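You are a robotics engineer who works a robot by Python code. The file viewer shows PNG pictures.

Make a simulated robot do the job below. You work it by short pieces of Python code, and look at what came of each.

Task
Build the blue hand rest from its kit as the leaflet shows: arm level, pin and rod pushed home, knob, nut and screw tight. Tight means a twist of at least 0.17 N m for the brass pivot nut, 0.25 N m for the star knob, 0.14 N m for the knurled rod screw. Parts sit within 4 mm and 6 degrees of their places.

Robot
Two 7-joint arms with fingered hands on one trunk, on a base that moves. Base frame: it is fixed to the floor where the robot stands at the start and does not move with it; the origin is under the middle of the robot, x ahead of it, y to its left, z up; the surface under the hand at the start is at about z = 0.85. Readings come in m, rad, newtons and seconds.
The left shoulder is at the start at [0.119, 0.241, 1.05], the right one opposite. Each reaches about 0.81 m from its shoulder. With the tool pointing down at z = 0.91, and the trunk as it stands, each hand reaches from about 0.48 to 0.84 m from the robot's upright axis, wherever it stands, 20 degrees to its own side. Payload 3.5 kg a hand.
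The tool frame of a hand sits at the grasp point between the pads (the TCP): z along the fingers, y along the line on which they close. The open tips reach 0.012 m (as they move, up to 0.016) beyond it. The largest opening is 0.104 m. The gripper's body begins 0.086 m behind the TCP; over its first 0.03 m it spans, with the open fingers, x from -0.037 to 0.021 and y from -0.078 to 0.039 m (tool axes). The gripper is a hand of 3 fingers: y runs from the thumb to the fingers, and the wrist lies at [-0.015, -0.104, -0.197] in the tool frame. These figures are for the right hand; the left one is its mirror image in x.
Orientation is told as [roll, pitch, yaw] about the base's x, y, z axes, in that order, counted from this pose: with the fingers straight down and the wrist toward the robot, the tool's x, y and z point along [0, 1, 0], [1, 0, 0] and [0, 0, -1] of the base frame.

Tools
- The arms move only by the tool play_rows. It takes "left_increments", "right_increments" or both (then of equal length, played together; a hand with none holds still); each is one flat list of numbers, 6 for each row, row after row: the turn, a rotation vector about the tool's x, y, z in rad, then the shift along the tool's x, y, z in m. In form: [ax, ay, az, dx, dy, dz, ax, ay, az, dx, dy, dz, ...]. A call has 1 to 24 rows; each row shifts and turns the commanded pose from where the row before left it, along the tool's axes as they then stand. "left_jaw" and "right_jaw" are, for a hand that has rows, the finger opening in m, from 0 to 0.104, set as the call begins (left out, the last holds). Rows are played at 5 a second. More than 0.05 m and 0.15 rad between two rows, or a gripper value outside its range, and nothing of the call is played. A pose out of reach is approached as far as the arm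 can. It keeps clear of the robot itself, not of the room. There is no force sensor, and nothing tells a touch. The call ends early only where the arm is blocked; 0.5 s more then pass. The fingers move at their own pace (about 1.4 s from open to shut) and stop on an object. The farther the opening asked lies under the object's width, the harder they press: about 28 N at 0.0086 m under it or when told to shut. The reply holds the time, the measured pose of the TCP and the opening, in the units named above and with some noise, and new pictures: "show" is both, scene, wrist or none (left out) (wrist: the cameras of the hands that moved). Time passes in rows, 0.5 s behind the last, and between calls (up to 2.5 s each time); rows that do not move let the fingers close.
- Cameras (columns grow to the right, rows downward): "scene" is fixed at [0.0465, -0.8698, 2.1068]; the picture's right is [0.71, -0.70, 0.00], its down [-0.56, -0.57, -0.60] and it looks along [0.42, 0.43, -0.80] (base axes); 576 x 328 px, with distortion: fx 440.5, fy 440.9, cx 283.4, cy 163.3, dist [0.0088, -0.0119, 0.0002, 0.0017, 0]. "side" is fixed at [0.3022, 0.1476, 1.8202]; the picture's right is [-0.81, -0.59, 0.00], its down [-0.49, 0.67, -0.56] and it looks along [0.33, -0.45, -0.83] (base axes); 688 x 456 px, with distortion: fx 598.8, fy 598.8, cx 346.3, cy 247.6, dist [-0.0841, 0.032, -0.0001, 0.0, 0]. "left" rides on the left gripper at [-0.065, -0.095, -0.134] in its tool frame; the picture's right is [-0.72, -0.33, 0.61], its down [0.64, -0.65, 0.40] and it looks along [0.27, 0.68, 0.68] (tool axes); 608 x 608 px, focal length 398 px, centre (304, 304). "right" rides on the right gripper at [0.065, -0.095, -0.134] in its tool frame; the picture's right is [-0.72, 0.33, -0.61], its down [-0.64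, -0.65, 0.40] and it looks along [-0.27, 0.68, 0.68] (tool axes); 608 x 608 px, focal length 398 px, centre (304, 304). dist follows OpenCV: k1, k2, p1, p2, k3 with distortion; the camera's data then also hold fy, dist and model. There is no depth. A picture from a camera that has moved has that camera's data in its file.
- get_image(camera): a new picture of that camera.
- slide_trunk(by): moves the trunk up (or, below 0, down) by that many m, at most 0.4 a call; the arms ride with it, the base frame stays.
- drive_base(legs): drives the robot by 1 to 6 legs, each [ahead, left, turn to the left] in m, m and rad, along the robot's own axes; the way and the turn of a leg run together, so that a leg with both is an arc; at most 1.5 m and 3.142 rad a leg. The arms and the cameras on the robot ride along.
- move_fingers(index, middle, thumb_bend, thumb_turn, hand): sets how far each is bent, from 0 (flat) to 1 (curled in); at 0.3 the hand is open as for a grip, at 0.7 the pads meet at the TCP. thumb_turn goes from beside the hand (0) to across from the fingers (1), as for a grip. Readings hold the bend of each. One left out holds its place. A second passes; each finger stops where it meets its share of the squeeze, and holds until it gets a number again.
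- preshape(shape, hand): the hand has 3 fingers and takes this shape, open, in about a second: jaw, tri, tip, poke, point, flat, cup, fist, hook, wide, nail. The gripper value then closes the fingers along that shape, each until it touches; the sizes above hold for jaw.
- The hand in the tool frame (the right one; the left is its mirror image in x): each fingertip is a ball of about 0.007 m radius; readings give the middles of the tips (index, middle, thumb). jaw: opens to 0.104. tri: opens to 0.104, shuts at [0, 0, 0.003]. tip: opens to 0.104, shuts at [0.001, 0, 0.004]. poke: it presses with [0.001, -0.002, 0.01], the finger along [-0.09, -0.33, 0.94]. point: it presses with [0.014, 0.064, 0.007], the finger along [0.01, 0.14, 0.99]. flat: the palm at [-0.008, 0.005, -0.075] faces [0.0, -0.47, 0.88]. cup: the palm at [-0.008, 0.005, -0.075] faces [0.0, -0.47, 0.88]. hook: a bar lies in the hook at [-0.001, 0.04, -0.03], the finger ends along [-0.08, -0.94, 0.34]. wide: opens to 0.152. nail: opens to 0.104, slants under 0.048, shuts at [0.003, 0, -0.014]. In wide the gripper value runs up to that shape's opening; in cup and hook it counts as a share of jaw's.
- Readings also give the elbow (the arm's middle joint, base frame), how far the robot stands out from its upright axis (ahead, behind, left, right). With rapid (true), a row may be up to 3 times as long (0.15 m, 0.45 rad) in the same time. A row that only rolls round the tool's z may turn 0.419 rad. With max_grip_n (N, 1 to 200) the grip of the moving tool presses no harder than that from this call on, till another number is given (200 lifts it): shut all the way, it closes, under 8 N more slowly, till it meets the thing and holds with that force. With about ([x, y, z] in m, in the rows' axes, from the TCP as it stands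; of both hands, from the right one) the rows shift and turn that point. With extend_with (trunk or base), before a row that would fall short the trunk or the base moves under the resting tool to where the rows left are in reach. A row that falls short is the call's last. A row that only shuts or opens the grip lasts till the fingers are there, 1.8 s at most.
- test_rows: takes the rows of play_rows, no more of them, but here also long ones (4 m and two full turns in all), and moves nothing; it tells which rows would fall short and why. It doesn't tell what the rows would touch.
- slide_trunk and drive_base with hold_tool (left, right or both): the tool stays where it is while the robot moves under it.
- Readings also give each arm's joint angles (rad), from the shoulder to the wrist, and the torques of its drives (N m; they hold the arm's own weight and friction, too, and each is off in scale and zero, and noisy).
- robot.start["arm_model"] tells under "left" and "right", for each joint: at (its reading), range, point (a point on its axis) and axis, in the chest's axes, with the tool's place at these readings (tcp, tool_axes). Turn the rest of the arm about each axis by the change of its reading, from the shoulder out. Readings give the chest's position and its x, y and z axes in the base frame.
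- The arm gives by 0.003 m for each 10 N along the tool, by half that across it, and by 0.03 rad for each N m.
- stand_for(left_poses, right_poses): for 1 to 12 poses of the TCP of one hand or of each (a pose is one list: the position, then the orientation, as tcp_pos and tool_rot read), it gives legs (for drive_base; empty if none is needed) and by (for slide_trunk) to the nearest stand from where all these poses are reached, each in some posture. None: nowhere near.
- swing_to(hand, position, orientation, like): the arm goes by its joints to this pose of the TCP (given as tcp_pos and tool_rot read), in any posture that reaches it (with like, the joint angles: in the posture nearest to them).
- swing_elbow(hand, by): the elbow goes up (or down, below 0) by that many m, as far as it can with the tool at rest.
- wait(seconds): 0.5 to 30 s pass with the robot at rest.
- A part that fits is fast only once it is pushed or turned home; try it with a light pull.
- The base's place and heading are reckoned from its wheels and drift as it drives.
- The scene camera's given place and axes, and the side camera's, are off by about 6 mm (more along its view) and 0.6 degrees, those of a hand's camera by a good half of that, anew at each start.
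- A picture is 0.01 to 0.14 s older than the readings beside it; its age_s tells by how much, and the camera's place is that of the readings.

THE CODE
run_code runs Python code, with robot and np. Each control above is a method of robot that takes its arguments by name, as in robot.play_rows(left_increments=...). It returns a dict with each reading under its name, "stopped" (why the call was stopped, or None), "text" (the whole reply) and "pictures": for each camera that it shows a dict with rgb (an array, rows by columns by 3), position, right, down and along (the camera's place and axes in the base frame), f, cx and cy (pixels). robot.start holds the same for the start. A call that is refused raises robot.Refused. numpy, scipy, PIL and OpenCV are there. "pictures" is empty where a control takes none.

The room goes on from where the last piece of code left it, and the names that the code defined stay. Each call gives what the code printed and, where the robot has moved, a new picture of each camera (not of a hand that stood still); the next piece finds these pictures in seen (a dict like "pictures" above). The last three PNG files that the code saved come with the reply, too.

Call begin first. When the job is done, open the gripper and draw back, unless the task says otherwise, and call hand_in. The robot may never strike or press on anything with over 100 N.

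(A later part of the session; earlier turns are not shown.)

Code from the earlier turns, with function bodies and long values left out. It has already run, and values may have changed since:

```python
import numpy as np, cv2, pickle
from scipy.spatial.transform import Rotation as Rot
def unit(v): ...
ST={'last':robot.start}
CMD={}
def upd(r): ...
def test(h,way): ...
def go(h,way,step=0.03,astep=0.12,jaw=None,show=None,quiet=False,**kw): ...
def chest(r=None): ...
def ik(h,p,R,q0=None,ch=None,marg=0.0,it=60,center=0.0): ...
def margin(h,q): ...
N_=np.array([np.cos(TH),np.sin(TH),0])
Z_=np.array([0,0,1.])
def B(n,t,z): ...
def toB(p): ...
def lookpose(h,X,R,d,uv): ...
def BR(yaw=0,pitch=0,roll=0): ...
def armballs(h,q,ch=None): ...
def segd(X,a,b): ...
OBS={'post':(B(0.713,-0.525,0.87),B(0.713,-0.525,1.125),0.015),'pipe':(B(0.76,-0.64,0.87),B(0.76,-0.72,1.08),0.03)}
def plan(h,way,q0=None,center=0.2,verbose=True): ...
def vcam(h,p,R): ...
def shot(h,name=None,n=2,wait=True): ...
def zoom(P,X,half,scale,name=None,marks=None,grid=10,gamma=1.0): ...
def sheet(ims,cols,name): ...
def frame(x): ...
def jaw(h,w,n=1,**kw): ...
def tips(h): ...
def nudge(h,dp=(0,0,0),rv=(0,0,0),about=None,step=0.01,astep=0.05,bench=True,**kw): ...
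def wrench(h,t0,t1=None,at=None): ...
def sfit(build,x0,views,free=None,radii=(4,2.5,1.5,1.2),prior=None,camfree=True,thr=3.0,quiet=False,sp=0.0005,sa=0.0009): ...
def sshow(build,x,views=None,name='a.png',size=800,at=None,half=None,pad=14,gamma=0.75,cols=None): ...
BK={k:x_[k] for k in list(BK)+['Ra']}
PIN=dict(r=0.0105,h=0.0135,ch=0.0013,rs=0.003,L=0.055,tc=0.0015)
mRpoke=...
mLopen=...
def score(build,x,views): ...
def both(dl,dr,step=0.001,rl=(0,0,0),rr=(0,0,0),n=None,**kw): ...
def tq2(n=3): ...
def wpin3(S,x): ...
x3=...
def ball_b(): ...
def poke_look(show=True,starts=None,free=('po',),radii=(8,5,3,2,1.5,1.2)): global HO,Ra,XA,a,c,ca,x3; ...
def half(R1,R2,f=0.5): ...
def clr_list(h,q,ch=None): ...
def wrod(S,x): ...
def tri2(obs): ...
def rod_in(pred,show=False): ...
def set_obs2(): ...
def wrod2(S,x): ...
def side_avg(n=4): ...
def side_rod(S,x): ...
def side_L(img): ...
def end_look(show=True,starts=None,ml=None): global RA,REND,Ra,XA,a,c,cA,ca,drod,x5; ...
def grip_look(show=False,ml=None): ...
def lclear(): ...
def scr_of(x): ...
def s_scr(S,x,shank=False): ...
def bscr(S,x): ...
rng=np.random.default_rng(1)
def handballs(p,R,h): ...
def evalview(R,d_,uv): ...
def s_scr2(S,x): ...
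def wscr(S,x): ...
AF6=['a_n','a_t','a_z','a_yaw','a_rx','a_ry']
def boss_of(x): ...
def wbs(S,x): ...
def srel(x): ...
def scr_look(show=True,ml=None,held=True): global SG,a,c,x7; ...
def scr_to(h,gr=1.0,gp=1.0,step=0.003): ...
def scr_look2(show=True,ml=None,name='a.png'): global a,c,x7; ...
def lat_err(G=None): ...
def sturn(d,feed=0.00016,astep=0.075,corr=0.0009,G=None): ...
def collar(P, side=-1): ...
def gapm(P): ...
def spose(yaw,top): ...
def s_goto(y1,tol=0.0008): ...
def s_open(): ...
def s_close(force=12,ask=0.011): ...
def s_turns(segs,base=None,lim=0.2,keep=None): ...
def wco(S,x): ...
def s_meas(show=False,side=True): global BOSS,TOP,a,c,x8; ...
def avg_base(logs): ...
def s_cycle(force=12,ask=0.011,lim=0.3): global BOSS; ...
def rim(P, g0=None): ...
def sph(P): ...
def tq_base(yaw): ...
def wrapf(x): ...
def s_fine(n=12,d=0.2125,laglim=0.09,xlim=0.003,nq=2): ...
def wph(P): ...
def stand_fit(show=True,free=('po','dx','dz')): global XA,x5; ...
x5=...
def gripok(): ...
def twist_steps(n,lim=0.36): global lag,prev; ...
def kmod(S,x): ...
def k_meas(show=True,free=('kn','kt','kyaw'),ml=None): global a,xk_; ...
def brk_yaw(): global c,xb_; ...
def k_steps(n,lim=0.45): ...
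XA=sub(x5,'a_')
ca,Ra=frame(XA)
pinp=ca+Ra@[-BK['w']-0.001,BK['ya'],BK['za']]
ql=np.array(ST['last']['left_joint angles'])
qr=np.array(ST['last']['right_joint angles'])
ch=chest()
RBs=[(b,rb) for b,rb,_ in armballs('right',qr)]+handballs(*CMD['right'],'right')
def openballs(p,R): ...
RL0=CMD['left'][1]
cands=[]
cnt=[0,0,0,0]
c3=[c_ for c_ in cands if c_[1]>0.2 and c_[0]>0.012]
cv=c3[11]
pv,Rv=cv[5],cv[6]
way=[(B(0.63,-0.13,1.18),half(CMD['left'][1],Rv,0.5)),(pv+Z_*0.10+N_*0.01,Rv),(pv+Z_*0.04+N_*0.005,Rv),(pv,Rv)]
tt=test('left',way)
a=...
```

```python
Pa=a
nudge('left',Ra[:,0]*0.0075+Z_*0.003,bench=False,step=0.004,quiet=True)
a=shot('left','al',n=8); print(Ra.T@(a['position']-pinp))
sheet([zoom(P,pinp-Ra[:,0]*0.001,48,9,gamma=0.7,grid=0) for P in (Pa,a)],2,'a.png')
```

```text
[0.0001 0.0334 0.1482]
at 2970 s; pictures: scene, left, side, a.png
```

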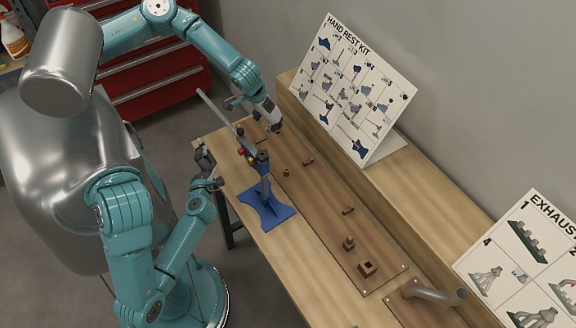

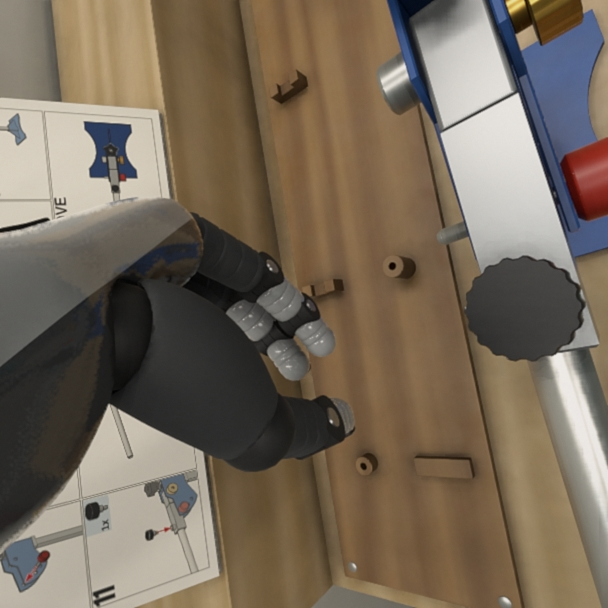

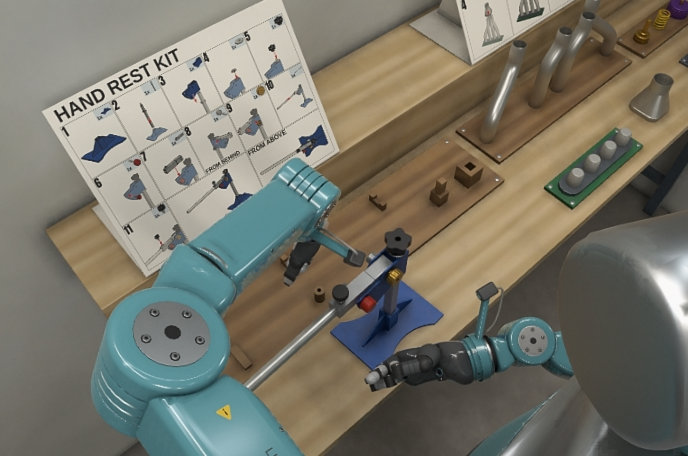

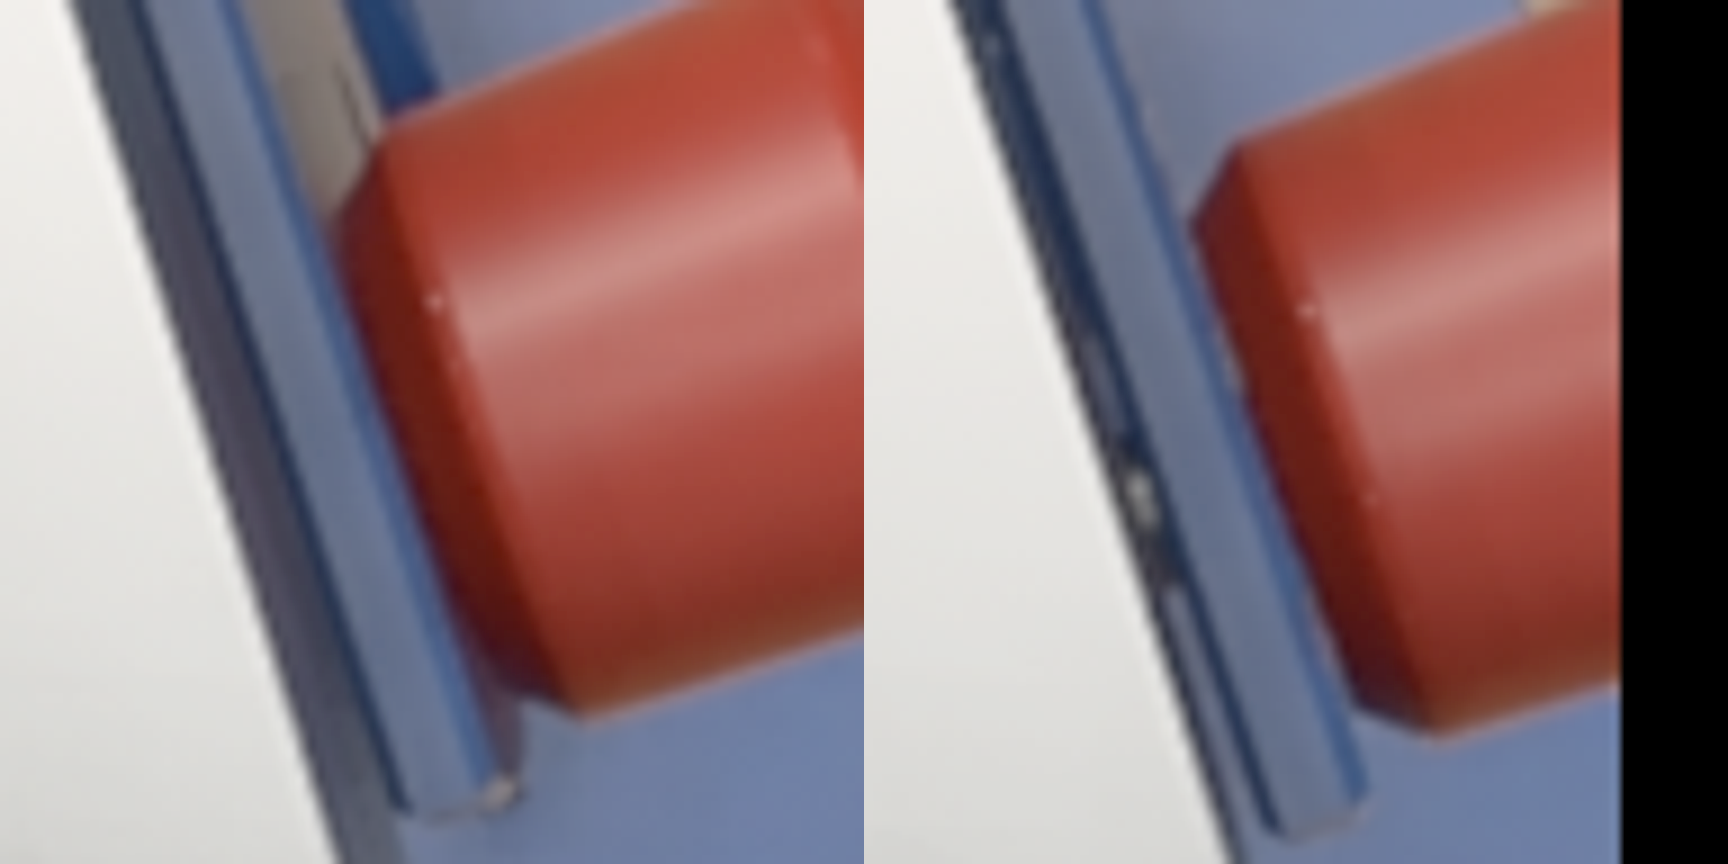

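```python
p_,R_=CMD['left']
way=[(p_+Z_*0.05+N_*0.008,R_),(p_+Z_*0.12+N_*0.005,R_),(B(0.60,-0.02,1.22),BR(-0.6)),(B(0.54,-0.04,1.20),BR(-0.55))]
plan('left',way); tt=test('left',way); print(tt)
if tt.startswith('every row'):
    go('left',way,step=0.02,astep=0.08); lclear()
a=shot('left','al',n=4); c=shot('right','ar',n=2,wait=False); a['mask']=mLopen; c['mask']=mRpoke
x5.update(dx=-0.005,dz=-0.012); stand_fit(True)
for i in range(2): side_L(side_avg(6))
```

```text
plan [ 0.677 -0.051  1.13 ] clear 0.065 palm-scr margin 0.57 err 0.0000 [ 1.64  0.17 -1.58  1.39  1.32 -1.34  0.16]
 plan [ 0.674 -0.051  1.2  ] clear 0.116 palm-scr margin 0.57 err 0.0000 [ 1.78  0.17 -1.55  1.36  1.45 -1.41  0.13]
 plan [ 0.6  -0.02  1.22] clear 0.146 palm-scr margin 0.45 err 0.0000 [ 1.76  0.59 -1.47  2.06  1.24 -1.28  0.96]
 plan [ 0.54 -0.04  1.2 ] clear 0.144 palm-scr margin 0.25 err 0.0000 [ 1.81  0.52 -1.55  2.26  1.15 -1.34  1.29]
every row is in reach
left fingertips at the last pose, as now bent (base frame): [[0.526, -0.171, 1.195], [0.539, -0.158, 1.195], [0.507, -0.141, 1.195]]
left t 2974.1 p [ 0.5204 -0.1526  1.1971] rpy [-0.002 -0.004 -0.768] w 0.0202 err mm [ 1.1  0.6 -2.9] mrad [-4. -1. -5.] q [2.162, 0.466, -1.904, 2.267, 1.225, -1.019, 1.431]
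elbow [0.459 0.297 1.483] margin 0.25 {'upper': (0.337, 'rod'), 'fore': (0.252, 'scr'), 'wrist': (0.207, 'scr'), 'palm': (0.141, 'scr'), 'cam': (0.225, 'scr')}
{'a_n': 0.5881, 'a_t': -0.1802, 'a_z': 1.0959, 'a_yaw': 0.0438, 'a_rx': -0.0104, 'a_ry': -0.007, 'po': 0.0031, 'dx': -0.0085, 'dz': -0.0132} score 0.65
{'n': 0.5671, 't': -0.0417, 'yaw': 0.0319, 'dy': -0.0033, 'L': 0.2544} sc 0.31
{'n': 0.567, 't': -0.0416, 'yaw': 0.0294, 'dy': -0.0025, 'L': 0.2543} sc 0.32
at 2975 s; pictures: scene, left, side, a.png
```

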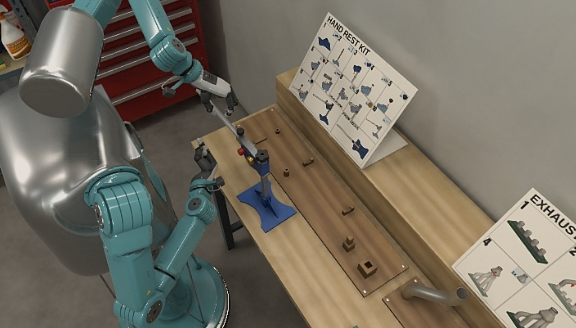

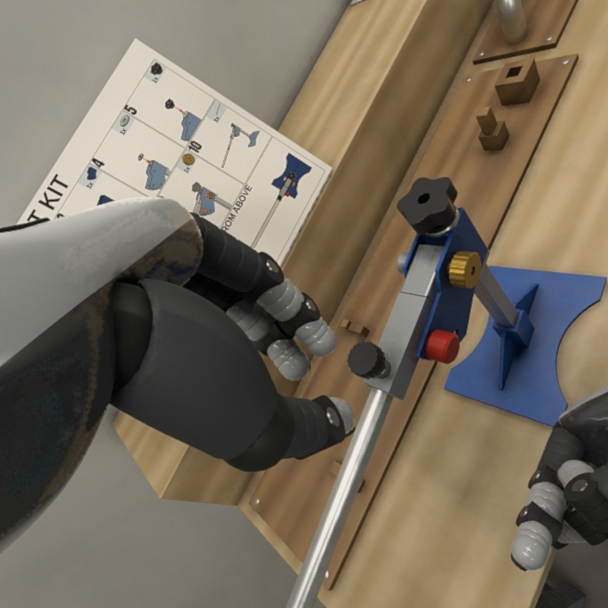

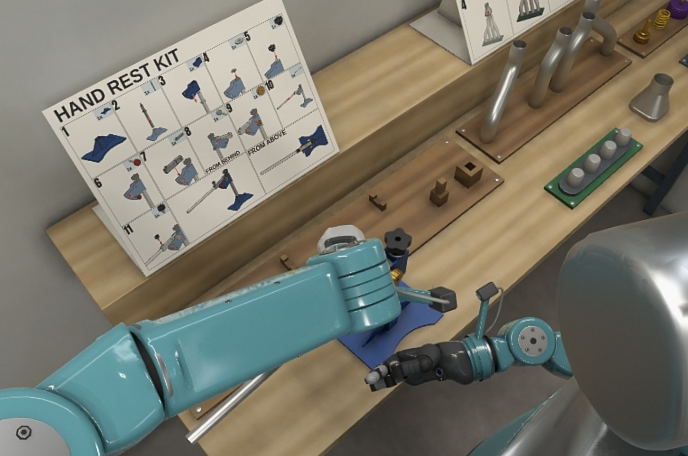

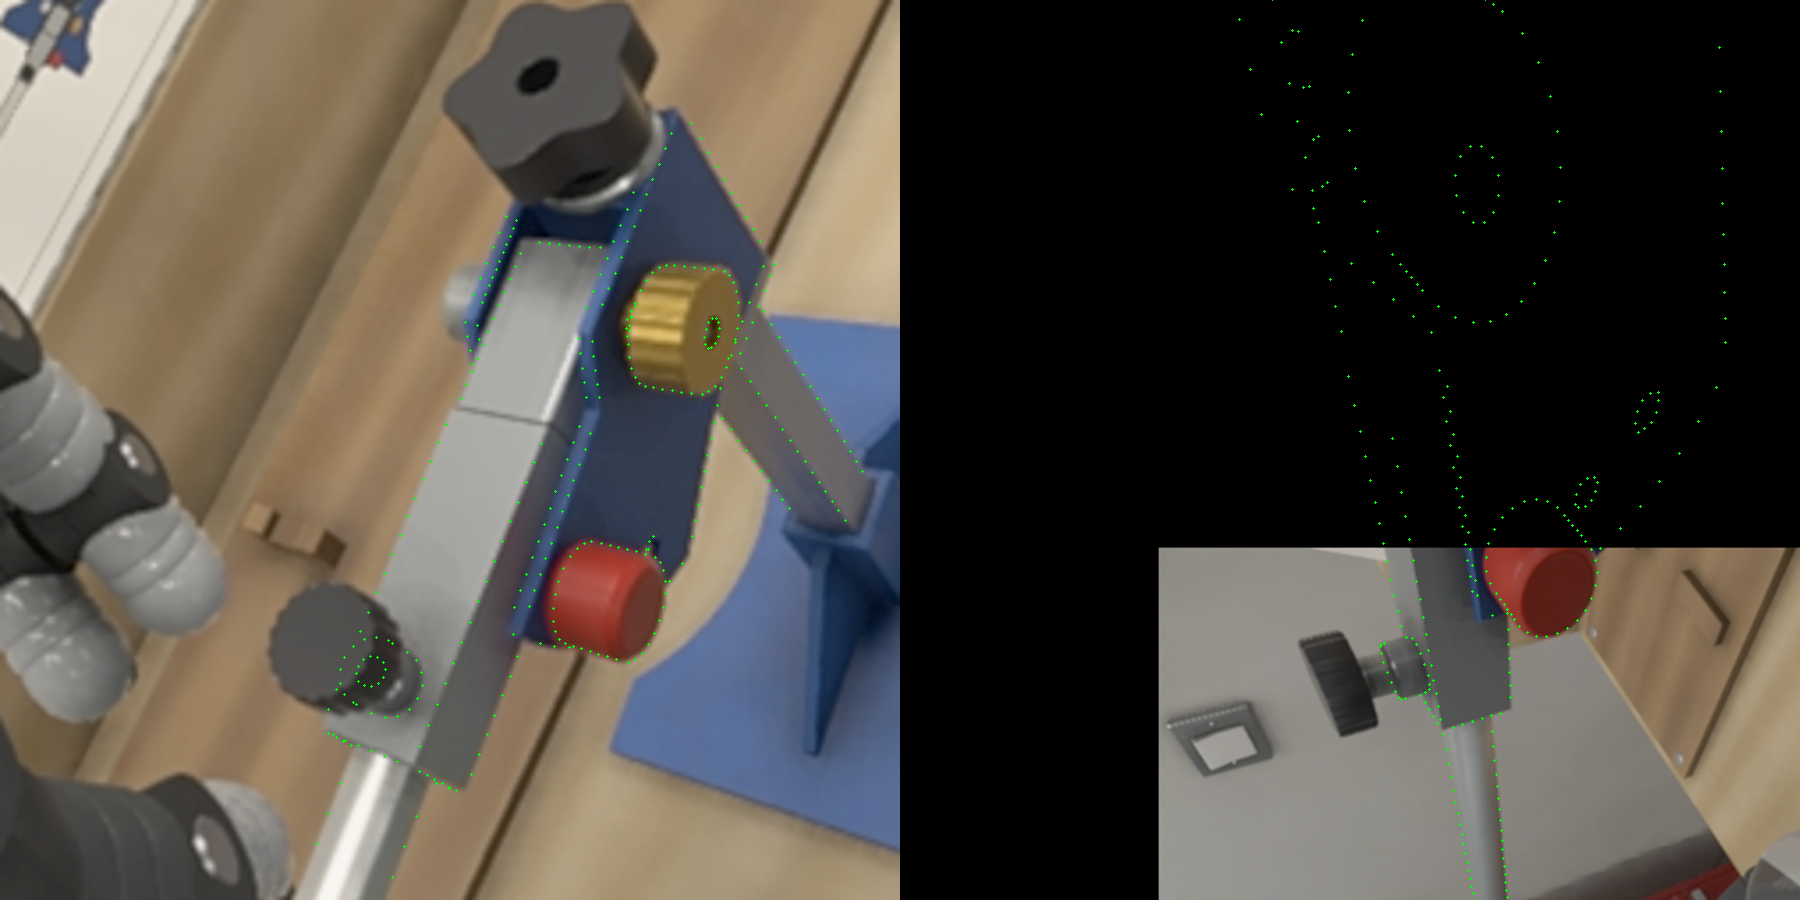

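```python
ca,Ra=frame(XA); set_obs2(); OBS['scr']=(ca+Ra@[0,0.117,0.005],ca+Ra@[0,0.117,0.012],0.014)
OBS['leaf']=(B(0.865,0.12,1.01),B(0.865,-0.25,1.01),0.005); OBS['leaf2']=(B(0.90,0.12,1.10),B(0.90,-0.25,1.10),0.005)
def sbox(q,lo,hi):
    d=np.maximum(np.array(lo)-q,q-np.array(hi)); return np.linalg.norm(np.maximum(d,0))+min(d.max(),0)
def scyl(q,ax,c_,r,lo,hi):
    o=[i for i in range(3) if i!=ax]; d=np.array([np.hypot(q[o[0]]-c_[0],q[o[1]]-c_[1])-r,max(lo-q[ax],q[ax]-hi)]); return np.linalg.norm(np.maximum(d,0))+min(d.max(),0)
def sdf(X):
    q=Ra.T@(X-ca)
    return min(sbox(q,(-0.0144,-0.012,-0.076),(0.0144,0.0974,-0.012)),sbox(q,(-0.0144,-0.012,-0.06),(0.0144,0.05,0)),sbox(q,(-0.011,0.02,-0.027),(0.011,0.131,-0.003)),scyl(q,2,(0,0),0.022,0,0.028),scyl(q,0,(0.03,-0.0147),0.0125,-0.031,0),scyl(q,0,(0.03,-0.0147),0.009,0,0.023),scyl(q,0,(0.0836,-0.029),0.011,-0.0305,0),scyl(q,0,(0.0836,-0.029),0.0035,0,0.029),scyl(q,2,(0,0.117),0.0115,-0.003,0.023),scyl(q,1,(0,-0.018),0.011,0.13,0.39),scyl(q,2,(0,0),0.012,-0.24,0))
PB=[((0.004,0.009,-0.021),0.010),((0.008,0.026,-0.042),0.014),((-0.012,0.025,-0.035),0.014),((-0.009,0,-0.044),0.012),((0.003,-0.02,-0.04),0.013),((0,-0.04,-0.05),0.016),((0,-0.01,-0.085),0.045)]
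def pballs(h,p,R):
    m=np.array([1 if h=='right' else -1,1,1]); return [(p+R@(np.array(b)*m),r) for b,r in PB]
TIPB={'right':np.array([0.0018,0,0.0026]),'left':np.array([-0.0018,0,0.0026])}
TG={'right':np.array([-BK['w']-PIN['h']-0.0025-0.007,BK['ya'],BK['za']-0.0004]),'left':np.array([BK['w']+0.007,0.065,-0.030])}
PD={'right':Ra[:,0],'left':-Ra[:,0]}
ch=chest(); sol={}
for h in ('right','left'):
    q0_=np.array(ST['last'][h+'_joint angles']); L=[]
    for i in range(1500):
        d=unit(np.array([rng.uniform(-0.3,0.3),rng.uniform(-0.85,-0.1),0]));
        dx_,dy_=rng.uniform(-0.35,0.35),rng.uniform(-0.85,0.1)
        if dx_**2+dy_**2>0.75: continue
        d=np.array([dx_,dy_,np.sqrt(1-dx_**2-dy_**2)])
        R=Rot.from_rotvec(PD[h]*rng.uniform(0,6.283)).as_matrix()@Rot.align_vectors([PD[h]],[d])[0].as_matrix()
        p=ca+Ra@TG[h]-R@TIPB[h]
        m=min(sdf(b)-r for b,r in pballs(h,p,R))
        if m<0.006: continue
        q,e=ik(h,p,R,q0_,ch,center=0.1)
        if e>1e-3 or margin(h,q)<0.2: continue
        m3=min(sdf(b)-r for b,r,nm in armballs(h,q) if nm!='palm'); cl=clr_list(h,q)
        L.append((m,m3,margin(h,q),d,p,R,q,Rot.from_matrix(R@CMD[h][1].T).magnitude(),np.abs(q-q0_).max(),min(v[0] for v in cl.values())))
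    sol[h]=L; L.sort(key=lambda s:-min(s[0],0.012)-0.01*min(s[2],0.45)); print(h,len(L))
    for s in L[:12]: print('  ',np.round(s[:3],3),s[3].round(2),'z',toB(s[5][:,2]).round(2),'y',toB(s[5][:,1]).round(2),'rot %.2f dq %.2f cl %.3f'%s[7:10],s[6].round(1))
```

```text
right 167
   [0.02  0.113 0.451] [ 0.14 -0.02  0.99] z [0.99 0.05 0.14] y [-0.07  0.99  0.14] rot 2.06 dq 1.01 cl 0.055 [-0.4  0.2 -0.5  2.1  2.3 -0.3  2.5]
   [0.019 0.088 0.523] [ 0.34 -0.1   0.93] z [0.93 0.11 0.36] y [-0.15  0.99  0.07] rot 1.86 dq 0.99 cl 0.052 [-0.3  0.1 -0.3  1.9  2.3 -0.6  2.3]
   [0.019 0.109 0.462] [0.28 0.04 0.96] z [0.96 0.03 0.29] y [ 0.    0.99 -0.12] rot 1.78 dq 0.86 cl 0.057 [-0.4  0.2 -0.5  2.1  2.2 -0.2  2.3]
   [0.02  0.076 0.526] [ 0.31 -0.27  0.91] z [0.9  0.29 0.33] y [-0.31  0.95  0.01] rot 1.84 dq 1.00 cl 0.043 [-0.3  0.3 -0.4  1.9  2.3 -0.6  2.5]
   [0.02  0.116 0.459] [0.1  0.01 1.  ] z [1.   0.   0.09] y [-0.04  0.94  0.34] rot 2.24 dq 1.11 cl 0.057 [-0.4  0.1 -0.4  2.   2.4 -0.4  2.5]
   [0.02  0.115 0.468] [0.18 0.01 0.98] z [ 0.98 -0.01  0.18] y [-0.04  0.96  0.27] rot 2.13 dq 1.07 cl 0.057 [-0.4  0.1 -0.4  2.   2.4 -0.5  2.4]
   [0.02  0.057 0.485] [ 0.3  -0.39  0.87] z [0.85 0.33 0.4 ] y [-0.43  0.89  0.18] rot 1.96 dq 1.08 cl 0.040 [-0.2  0.2 -0.3  1.7  2.4 -0.9  2.5]
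   [0.019 0.026 0.454] [ 0.3  -0.61  0.73] z [0.7  0.55 0.45] y [-0.65  0.76  0.08] rot 1.91 dq 1.07 cl 0.018 [-0.   0.3 -0.3  1.6  2.4 -1.2  2.5]
   [0.02  0.125 0.47 ] [0.12 0.04 0.99] z [ 1.   -0.06 -0.06] y [ 0.04 -0.26  0.97] rot 2.88 dq 3.57 cl 0.064 [-0.1  0.1 -0.9  1.6 -2.3 -1.3  2.2]
   [0.019 0.081 0.596] [ 0.35 -0.18  0.92] z [0.91 0.21 0.36] y [-0.22  0.98 -0.  ] rot 1.81 dq 0.95 cl 0.048 [-0.3  0.2 -0.4  1.9  2.2 -0.6  2.4]
   [0.02  0.116 0.5  ] [0.15 0.02 0.99] z [ 0.99 -0.01  0.15] y [-0.03  0.97  0.24] rot 2.13 dq 1.06 cl 0.057 [-0.4  0.1 -0.4  2.   2.4 -0.4  2.4]
   [0.019 0.104 0.479] [ 0.28 -0.02  0.96] z [0.96 0.08 0.28] y [-0.07  1.   -0.06] rot 1.82 dq 0.90 cl 0.055 [-0.4  0.2 -0.4  2.   2.2 -0.3  2.3]
left 118
   [0.015 0.065 0.465] [-0.31 -0.42  0.85] z [-0.84 -0.29 -0.47] y [ 0.46 -0.83 -0.32] rot 1.13 dq 1.58 cl 0.020 [ 1.2  0.1 -1.3  0.7  2.1 -1.4 -0.1]
   [0.012 0.07  0.513] [ 0.06 -0.74  0.67] z [-0.65 -0.22 -0.72] y [ 0.75 -0.06 -0.66] rot 0.95 dq 1.05 cl 0.017 [ 1.6  0.1 -1.7  1.2  1.7 -1.3  1.2]
   [0.013 0.071 0.631] [-0.15 -0.58  0.8 ] z [-0.78 -0.39 -0.48] y [ 0.61 -0.64 -0.47] rot 1.07 dq 1.23 cl 0.013 [ 1.3  0.2 -1.4  1.   2.1 -1.2  0.3]
   [0.014 0.071 0.622] [-0.32 -0.54  0.78] z [-0.76 -0.35 -0.55] y [ 0.57 -0.76 -0.32] rot 1.01 dq 1.32 cl 0.014 [ 1.2  0.2 -1.4  1.   2.1 -1.2  0.1]
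   [0.012 0.062 0.584] [-0.08 -0.53  0.84] z [-0.82 -0.41 -0.39] y [ 0.56 -0.67 -0.49] rot 1.17 dq 1.36 cl 0.014 [ 1.2  0.2 -1.4  0.9  2.1 -1.2  0.3]
   [0.014 0.072 0.58 ] [-0.18 -0.56  0.81] z [-0.79 -0.31 -0.53] y [ 0.59 -0.6  -0.54] rot 1.02 dq 1.27 cl 0.018 [ 1.3  0.2 -1.5  1.   2.  -1.2  0.4]
   [0.015 0.072 0.489] [-0.21 -0.77  0.6 ] z [-0.59 -0.06 -0.8 ] y [ 0.79 -0.24 -0.57] rot 0.71 dq 1.02 cl 0.019 [ 1.6  0.1 -1.7  1.2  1.7 -1.2  1. ]
   [0.012 0.069 0.604] [-0.34 -0.58  0.74] z [-0.72 -0.24 -0.65] y [ 0.61 -0.65 -0.45] rot 0.87 dq 1.17 cl 0.017 [ 1.4  0.2 -1.5  1.1  2.  -1.1  0.3]
   [0.015 0.078 0.515] [-0.23 -0.48  0.84] z [-0.83 -0.29 -0.48] y [ 0.52 -0.72 -0.47] rot 1.08 dq 1.44 cl 0.019 [ 1.3  0.1 -1.4  0.8  2.1 -1.3  0.2]
   [0.013 0.036 0.57 ] [-0.25 -0.5   0.83] z [-0.81 -0.43 -0.4 ] y [ 0.54 -0.81 -0.21] rot 1.19 dq 1.52 cl 0.013 [ 1.1  0.2 -1.2  0.8  2.2 -1.3 -0.1]
   [0.014 0.07  0.531] [-0.34 -0.71  0.62] z [-0.61 -0.06 -0.79] y [ 0.73 -0.43 -0.53] rot 0.67 dq 1.03 cl 0.017 [ 1.5  0.1 -1.7  1.2  1.7 -1.2  0.8]
   [0.013 0.071 0.475] [-0.01 -0.83  0.56] z [-0.55 -0.11 -0.83] y [ 0.83 -0.03 -0.55] rot 0.81 dq 0.97 cl 0.017 [ 1.6  0.1 -1.8  1.3  1.6 -1.3  1.3]
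at 2975 s; pictures: none, as the robot has not moved
```

```python
sR=sol['right'][9]; sL=sol['left'][5]
print(clr_list('left',sL[6]),clr_list('right',sR[6]))
jaw('left',0.058,3); r=upd(robot.preshape(shape='poke',hand='left')); upd(robot.wait(seconds=1.0)); tips('left')
def pathcheck(h,way):
    prev=CMD[h]; q=np.array(ST['last'][h+'_joint angles']); out=[]
    for w in way:
        for f in np.linspace(0,1,6)[1:]:
            p=prev[0]+(w[0]-prev[0])*f; R=half(prev[1],w[1],f); q,e=ik(h,p,R,q,center=0.1)
            m=min(sdf(b)-r for b,r in pballs(h,p,R)+[(p+R@TIPB[h],0.007)]); m3=min(sdf(b)-r for b,r,nm in armballs(h,q) if nm!='palm')
            out.append((round(m*1000),round(m3*1000),round(float(margin(h,q)),2)))
        prev=w
    print(h,out); return min(min(o[:2]) for o in out)
pR=sR[4]-Ra[:,0]*0.03; pL=sL[4]+Ra[:,0]*0.03
wayR=[(B(0.48,-0.06,1.085),half(CMD['right'][1],sR[5],0.35)),(B(0.50,-0.09,1.075),half(CMD['right'][1],sR[5],0.7)),(pR,sR[5])]
wayL=[(B(0.62,-0.04,1.21),half(CMD['left'][1],sL[5],0.5)),(pL+Z_*0.08+N_*0.02,sL[5]),(pL,sL[5])]
print(pathcheck('right',wayR),test('right',wayR)); print(pathcheck('left',wayL),test('left',wayL))
```

```text
{'upper': (0.121, 'rod'), 'fore': (0.097, 'rod'), 'wrist': (0.074, 'scr'), 'palm': (0.018, 'brk'), 'cam': (0.09, 'scr')} {'upper': (0.355, 'knob'), 'fore': (0.135, 'brk'), 'wrist': (0.101, 'brk'), 'palm': (0.048, 'brk'), 'cam': (0.073, 'post')}
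poke w 0.0 [[-0.002, 0.0012, 0.0032], [0.0088, -0.0032, -0.0457], [-0.0059, -0.0029, -0.0412]] [0.71, 0.93, 1.0, 1.0]
right [(61, 81, 0.39), (62, 77, 0.42), (64, 76, 0.44), (66, 78, 0.46), (69, 83, 0.48), (65, 83, 0.5), (59, 84, 0.52), (53, 85, 0.53), (48, 88, 0.54), (44, 93, 0.55), (41, 97, 0.55), (38, 100, 0.55), (35, 103, 0.55), (33, 107, 0.54), (30, 111, 0.54)]
30 every row is in reach
right fingertips at the last pose, as now bent (base frame): [[0.485, -0.206, 1.065], [0.434, -0.21, 1.057], [0.445, -0.209, 1.045]]
left [(78, 207, 0.37), (78, 206, 0.49), (80, 207, 0.62), (83, 209, 0.76), (88, 214, 0.73), (77, 199, 0.7), (70, 178, 0.67), (66, 159, 0.62), (68, 148, 0.54), (70, 147, 0.39), (58, 135, 0.4), (47, 122, 0.41), (38, 110, 0.42), (27, 98, 0.43), (20, 87, 0.43)]
20 every row is in reach
left fingertips at the last pose, as now bent (base frame): [[0.599, -0.247, 1.064], [0.642, -0.229, 1.085], [0.633, -0.24, 1.091]]
at 2979 s; pictures: scene, left, side
```

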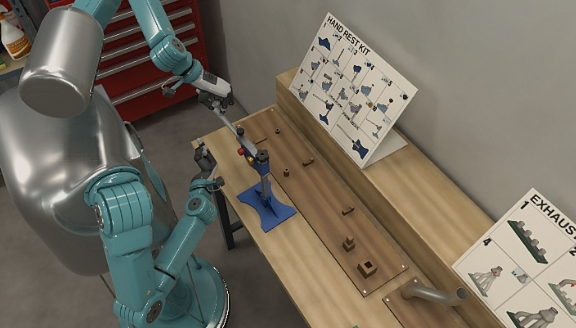

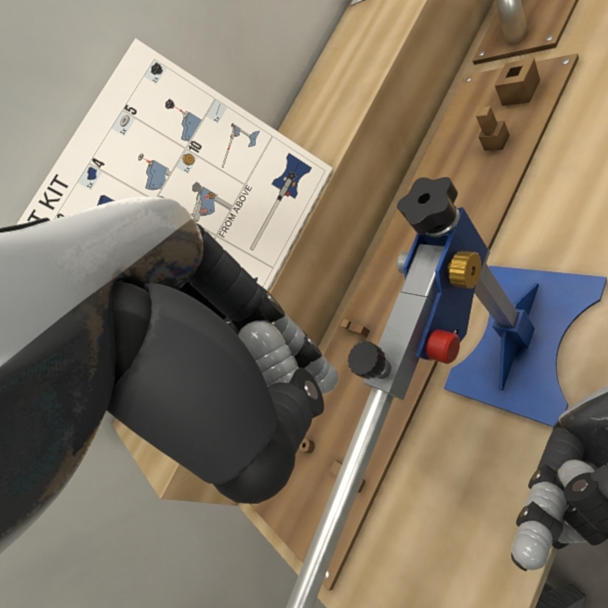

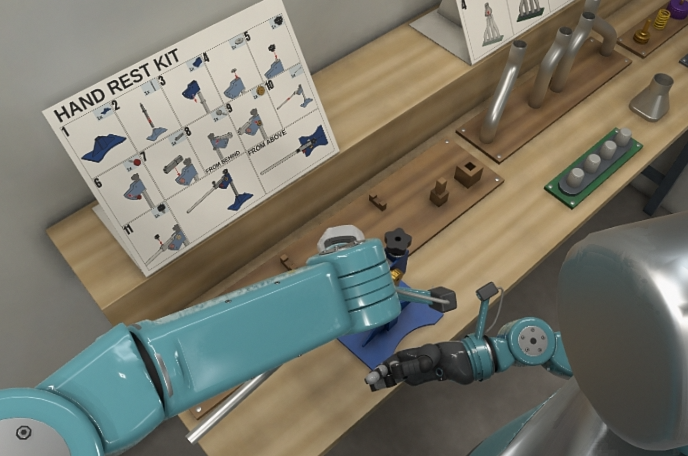

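```python
go('right',wayR,step=0.012,astep=0.1)
go('left',wayL[:2],step=0.02,astep=0.1); lclear()
q=np.array(ST['last']['left_joint angles']); q2,e=ik('left',pL,sL[5],q); mm=min(sdf(b)-r for b,r,nm in armballs('left',q2) if nm!='palm'); print('arm clearance ahead',mm)
if mm>0.04:
    go('left',wayL[2:],step=0.01); lclear()
x3.update({k:x5[k] for k in AF6}); x3['po']=0.0025; x3['wx']=x5['wx']
poke_look(); print([(b*1000).round(1) for b in ball_b()])
```

```text
right t 2983.1 p [ 0.4814 -0.2069  1.0664] rpy [-1.938  0.002  1.578] w 0.0001 err mm [-0.1  0.2  0.2] mrad [ 0.  1. -1.] q [-0.394, 0.241, -0.37, 1.974, 2.299, -0.613, 2.279]
left t 2986.4 p [ 0.6222 -0.2491  1.1445] rpy [-0.902  0.559 -1.016] w 0.0 err mm [ 1.5 -1.1 -1.3] mrad [-8.  0. -5.] q [1.531, -0.003, -1.609, 0.56, 2.299, -1.398, 0.215]
elbow [0.509 0.155 1.318] margin 0.40 {'upper': (0.178, 'rod'), 'fore': (0.169, 'rod'), 'wrist': (0.158, 'scr'), 'palm': (0.102, 'scr'), 'cam': (0.183, 'scr')}
arm clearance ahead 0.09781518216326009
left t 2988.7 p [ 0.603  -0.2434  1.0658] rpy [-0.902  0.559 -1.016] w 0.0 err mm [1.8 0.4 0. ] mrad [-8.  0. -5.] q [1.408, 0.051, -1.669, 0.682, 2.286, -1.243, 0.18]
elbow [0.504 0.17  1.278] margin 0.45 {'upper': (0.139, 'rod'), 'fore': (0.109, 'rod'), 'wrist': (0.099, 'brk'), 'palm': (0.044, 'brk'), 'cam': (0.106, 'scr')}
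t 2989 sc 0.58 {'a_n': 0.5866, 'a_t': -0.1796, 'a_z': 1.0948, 'a_yaw': 0.0409, 'a_rx': -0.0053, 'a_ry': 0.0039, 'po': 0.0024} L [ 46.4  65.6 -33.4] R [-59.4  83.4 -26.7]
[array([ 53.9,  64.8, -30.5]), array([-66.7,  83.9, -30.3])]
at 2989 s; pictures: scene, right, left, side, a.png
```

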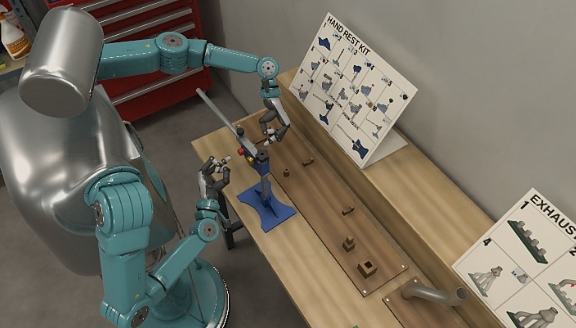

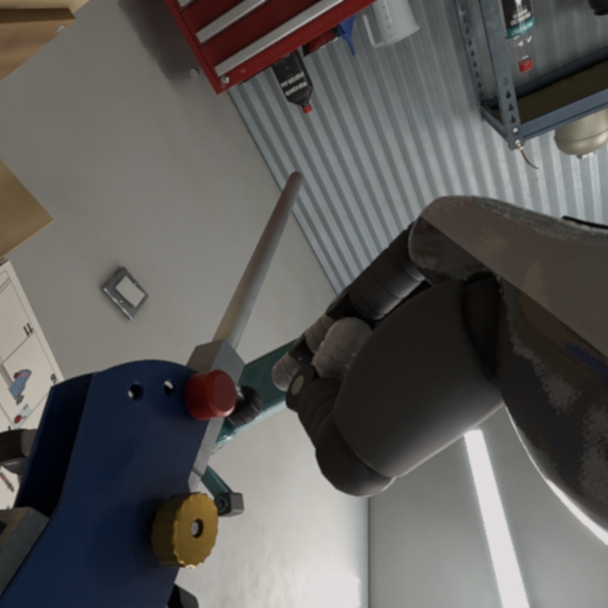

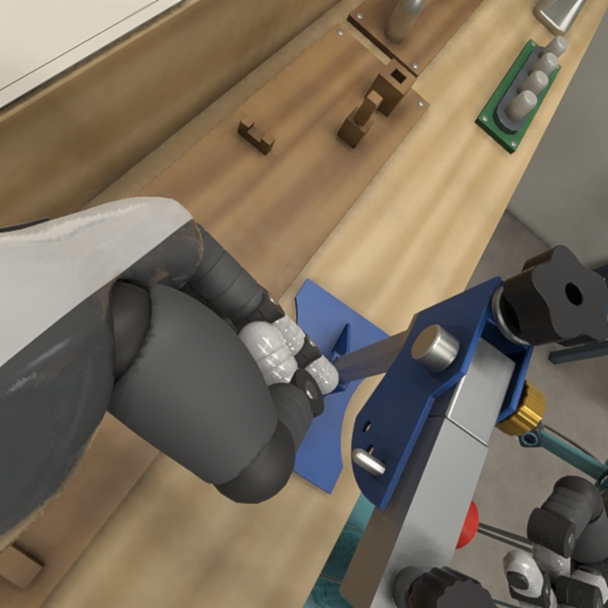

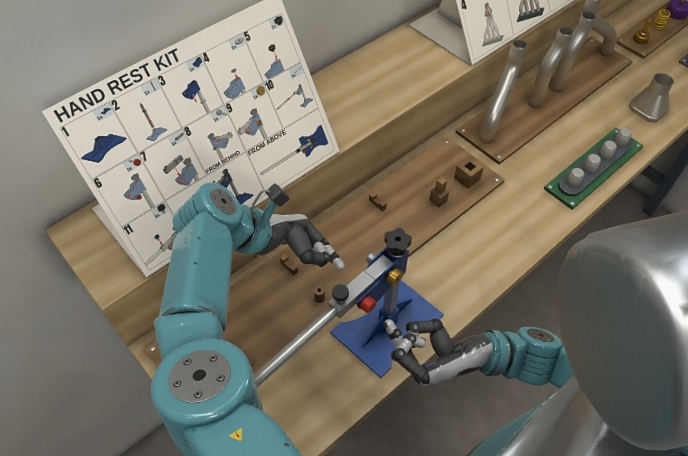

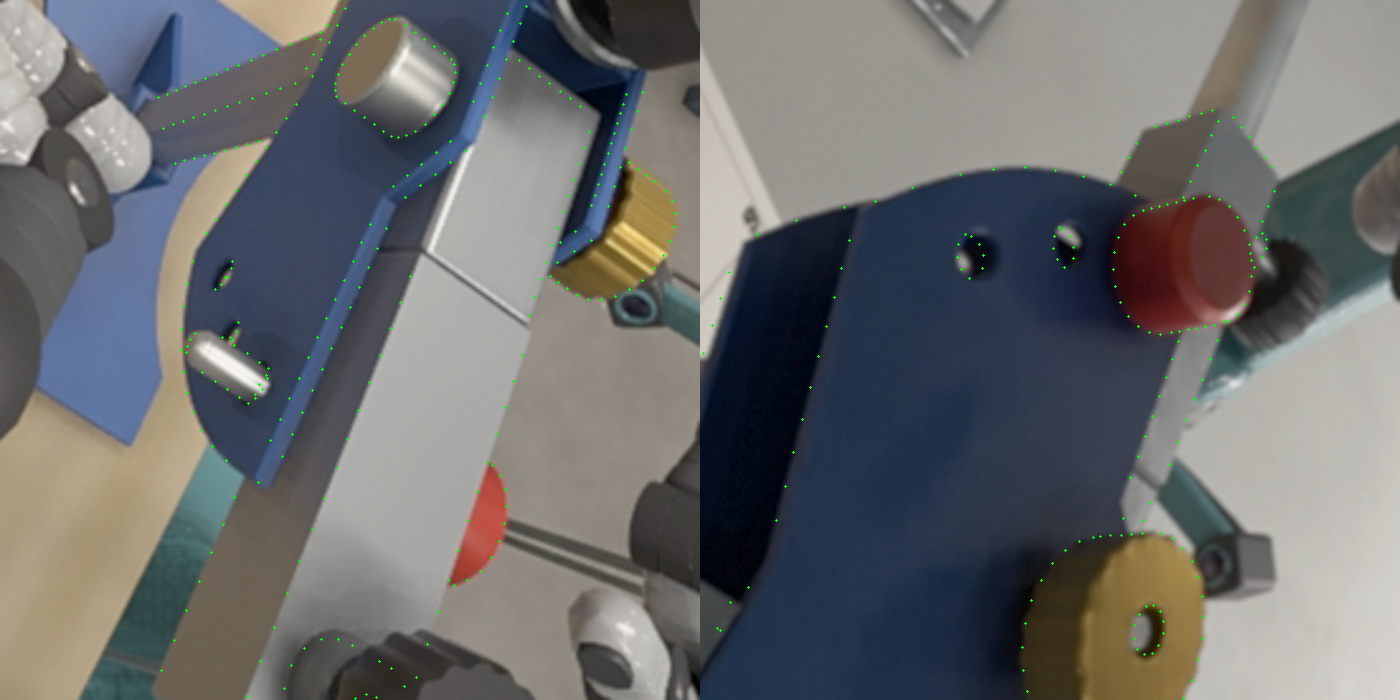

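```python
bl,br=ball_b()
tl=np.array([BK['w']+0.007+0.005,0.066,-0.030]); tr=np.array([-BK['w']-PIN['h']-x3['po']-0.007-0.005,BK['ya'],BK['za']-0.0004])
both(Ra@(tl-bl),Ra@(tr-br),step=0.004)
poke_look(show=False); bl,br=ball_b(); print((bl*1000).round(1),(br*1000).round(1))
tl[0]-=0.003; tr[0]+=0.003
both(Ra@(tl-bl)*0.9,Ra@(tr-br)*0.9,step=0.001)
tL0,tR0,_,_=tq2(3)
poke_look(show=True); bl,br=ball_b(); print((bl*1000).round(1),(br*1000).round(1)); X0=dict(XA); a_pre=a; c_pre=c
```

```text
t 2992 sc 0.56 {'a_n': 0.5863, 'a_t': -0.1804, 'a_z': 1.095, 'a_yaw': 0.0373, 'a_rx': -0.0029, 'a_ry': 0.0018, 'po': 0.0025} L [ 19.6  66.8 -32.8] R [-35.1  83.4 -25.7]
[ 27.1  66.1 -30. ] [-42.4  83.9 -29.3]
t 2995 sc 0.52 {'a_n': 0.5866, 'a_t': -0.1805, 'a_z': 1.0948, 'a_yaw': 0.0339, 'a_rx': -0.0058, 'a_ry': 0.0045, 'po': 0.0024} L [ 14.7  66.3 -32. ] R [-32.8  82.5 -24.7]
[ 22.2  65.6 -29.2] [-39.1  87.5 -27.6]
at 2995 s; pictures: scene, right, left, side, a.png
```

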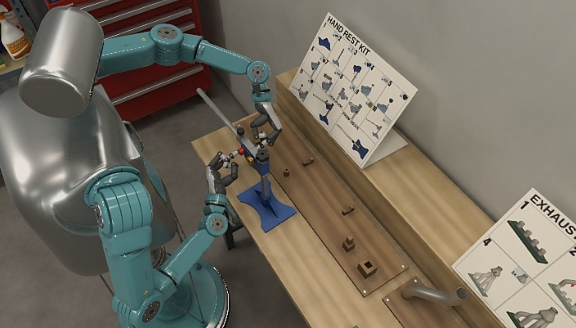

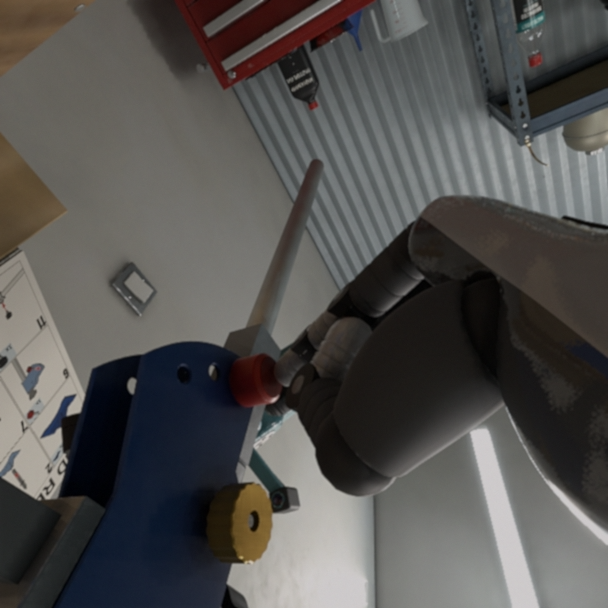

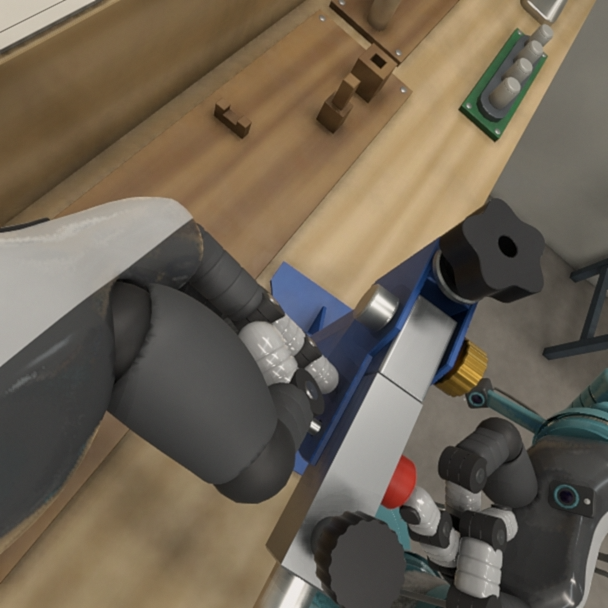

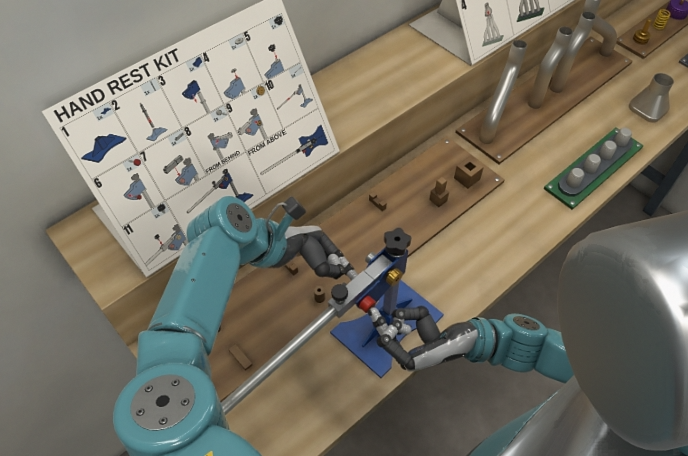

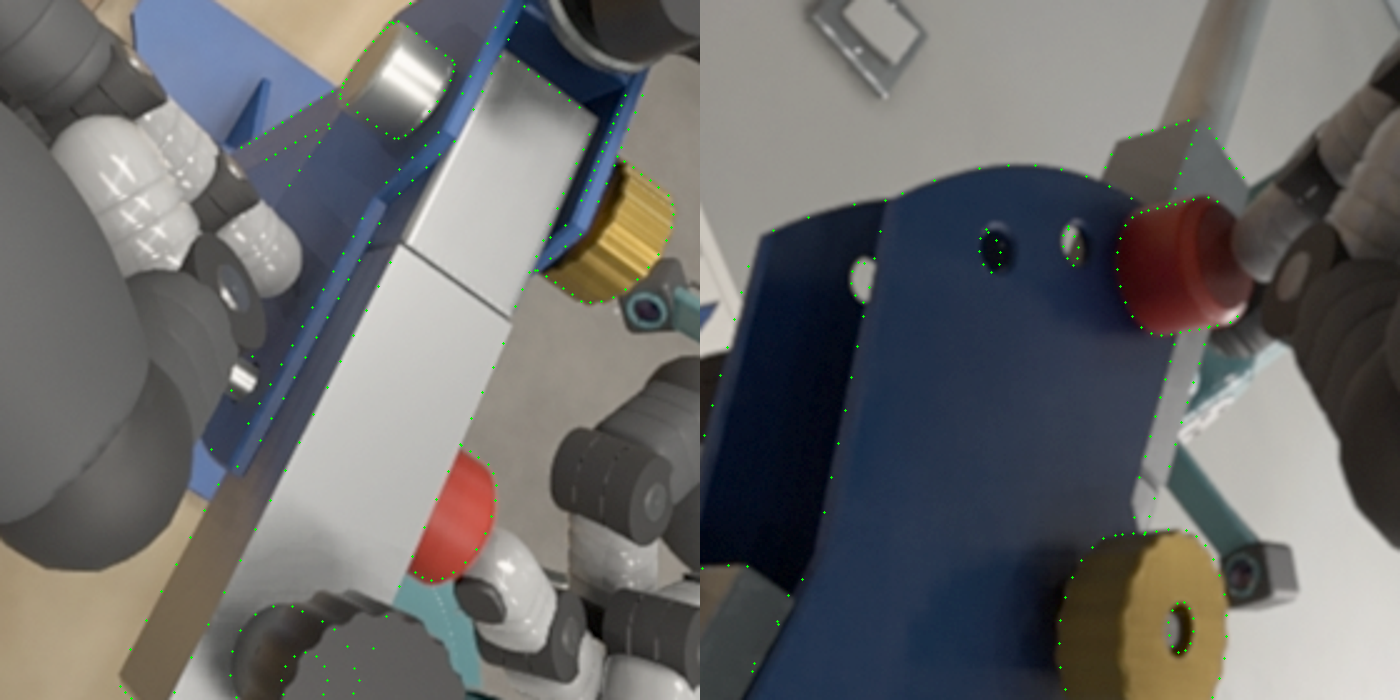

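```python
tips('right'); tips('left')
both(np.zeros(3),Ra@np.array([0,-0.002,-0.001]),step=0.001)
tL0,tR0,_,_=tq2(2)
poke_look(show=False); X0=dict(XA)
for k in range(6):
    c0_,R0_=frame(X0); drift=R0_[:,0]@((ca+Ra@[0,0.075,-0.03])-(c0_+R0_@[0,0.075,-0.03]))
    b=np.clip(-drift*0.7,-0.001,0.001)
    both(Ra[:,0]*(-0.0015+b),Ra[:,0]*(0.0015+b),step=0.0008)
    poke_look(show=False); bl,br=ball_b()
    tl_,tr_,_,_=tq2(2); FL=wrench('left',tL0,tl_); FR=wrench('right',tR0,tr_); xbb=toB(Ra[:,0])
    print('    drift %.1f'%(drift*1000),'balls',(bl*1000).round(1),(br*1000).round(1),'F %.1f %.1f'%(FL[:3]@xbb,FR[:3]@xbb))
    if abs(XA['yaw']-X0['yaw'])>0.05 or abs(XA['ry'])>0.02 or np.abs(bl[1:]-tl[1:]).max()>0.005 or np.abs(br[1:]-tr[1:]).max()>0.006 or score(wpin3,x3,sfit.views)<0.38: print('abort'); break
    if (FR[:3]@xbb-FL[:3]@xbb)/2>8.5: break
sshow(wpin3,x3,None,'a.png',size=700,at=ca+Ra@np.array([0,0.07,BK['za']]),half=0.06)
```

```text
poke w 0.0001 [[0.0018, 0.0041, 0.0045], [-0.009, -0.0044, -0.0468], [0.0052, -0.0027, -0.0412]] [0.7, 0.93, 1.0, 1.0]
poke w 0.0 [[-0.002, 0.0012, 0.0032], [0.0088, -0.0032, -0.0457], [-0.0059, -0.0029, -0.0412]] [0.71, 0.93, 1.0, 1.0]
t 2998 sc 0.53 {'a_n': 0.5866, 'a_t': -0.1806, 'a_z': 1.0949, 'a_yaw': 0.0346, 'a_rx': -0.0054, 'a_ry': 0.0052, 'po': 0.0025} L [ 14.9  66.4 -32. ] R [-32.5  80.  -26. ]
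t 2999 sc 0.50 {'a_n': 0.5879, 'a_t': -0.1804, 'a_z': 1.0948, 'a_yaw': 0.0318, 'a_rx': -0.0058, 'a_ry': 0.0093, 'po': 0.002} L [ 13.1  67.5 -31.7] R [-32.7  79.4 -26.2]
    drift 0.0 balls [ 19.8  67.7 -28. ] [-38.4  79.5 -30. ] F -1.6 2.8
t 3002 sc 0.53 {'a_n': 0.5873, 'a_t': -0.1811, 'a_z': 1.0947, 'a_yaw': 0.0299, 'a_rx': -0.0028, 'a_ry': 0.005, 'po': 0.0022} L [ 11.4  67.1 -31.7] R [-32.4  79.7 -25.5]
    drift 1.4 balls [ 19.   66.3 -28.8] [-40.1  80.3 -30. ] F -3.9 4.7
t 3004 sc 0.54 {'a_n': 0.5866, 'a_t': -0.1808, 'a_z': 1.0948, 'a_yaw': 0.0302, 'a_rx': -0.0046, 'a_ry': 0.0038, 'po': 0.0024} L [ 10.8  67.2 -31.8] R [-32.5  80.3 -26.3]
    drift 1.1 balls [ 19.4  66.  -29.7] [-40.2  80.9 -30.8] F -6.7 5.7
t 3007 sc 0.55 {'a_n': 0.5865, 'a_t': -0.1808, 'a_z': 1.0949, 'a_yaw': 0.0248, 'a_rx': -0.0037, 'a_ry': 0.0046, 'po': 0.0023} L [  9.7  67.8 -31.2] R [-32.3  80.9 -26.1]
    drift 0.4 balls [ 17.9  65.9 -29.1] [-40.   81.4 -30.5] F -7.2 9.2
t 3009 sc 0.58 {'a_n': 0.5859, 'a_t': -0.1814, 'a_z': 1.0949, 'a_yaw': 0.0236, 'a_rx': -0.0005, 'a_ry': -0.0036, 'po': 0.0022} L [  9.4  67.8 -32.1] R [-31.9  81.  -26.1]
    drift 0.6 balls [ 17.5  65.7 -30.4] [-37.9  82.1 -30. ] F -9.6 10.5
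at 3010 s; pictures: scene, left, side, a.png
```

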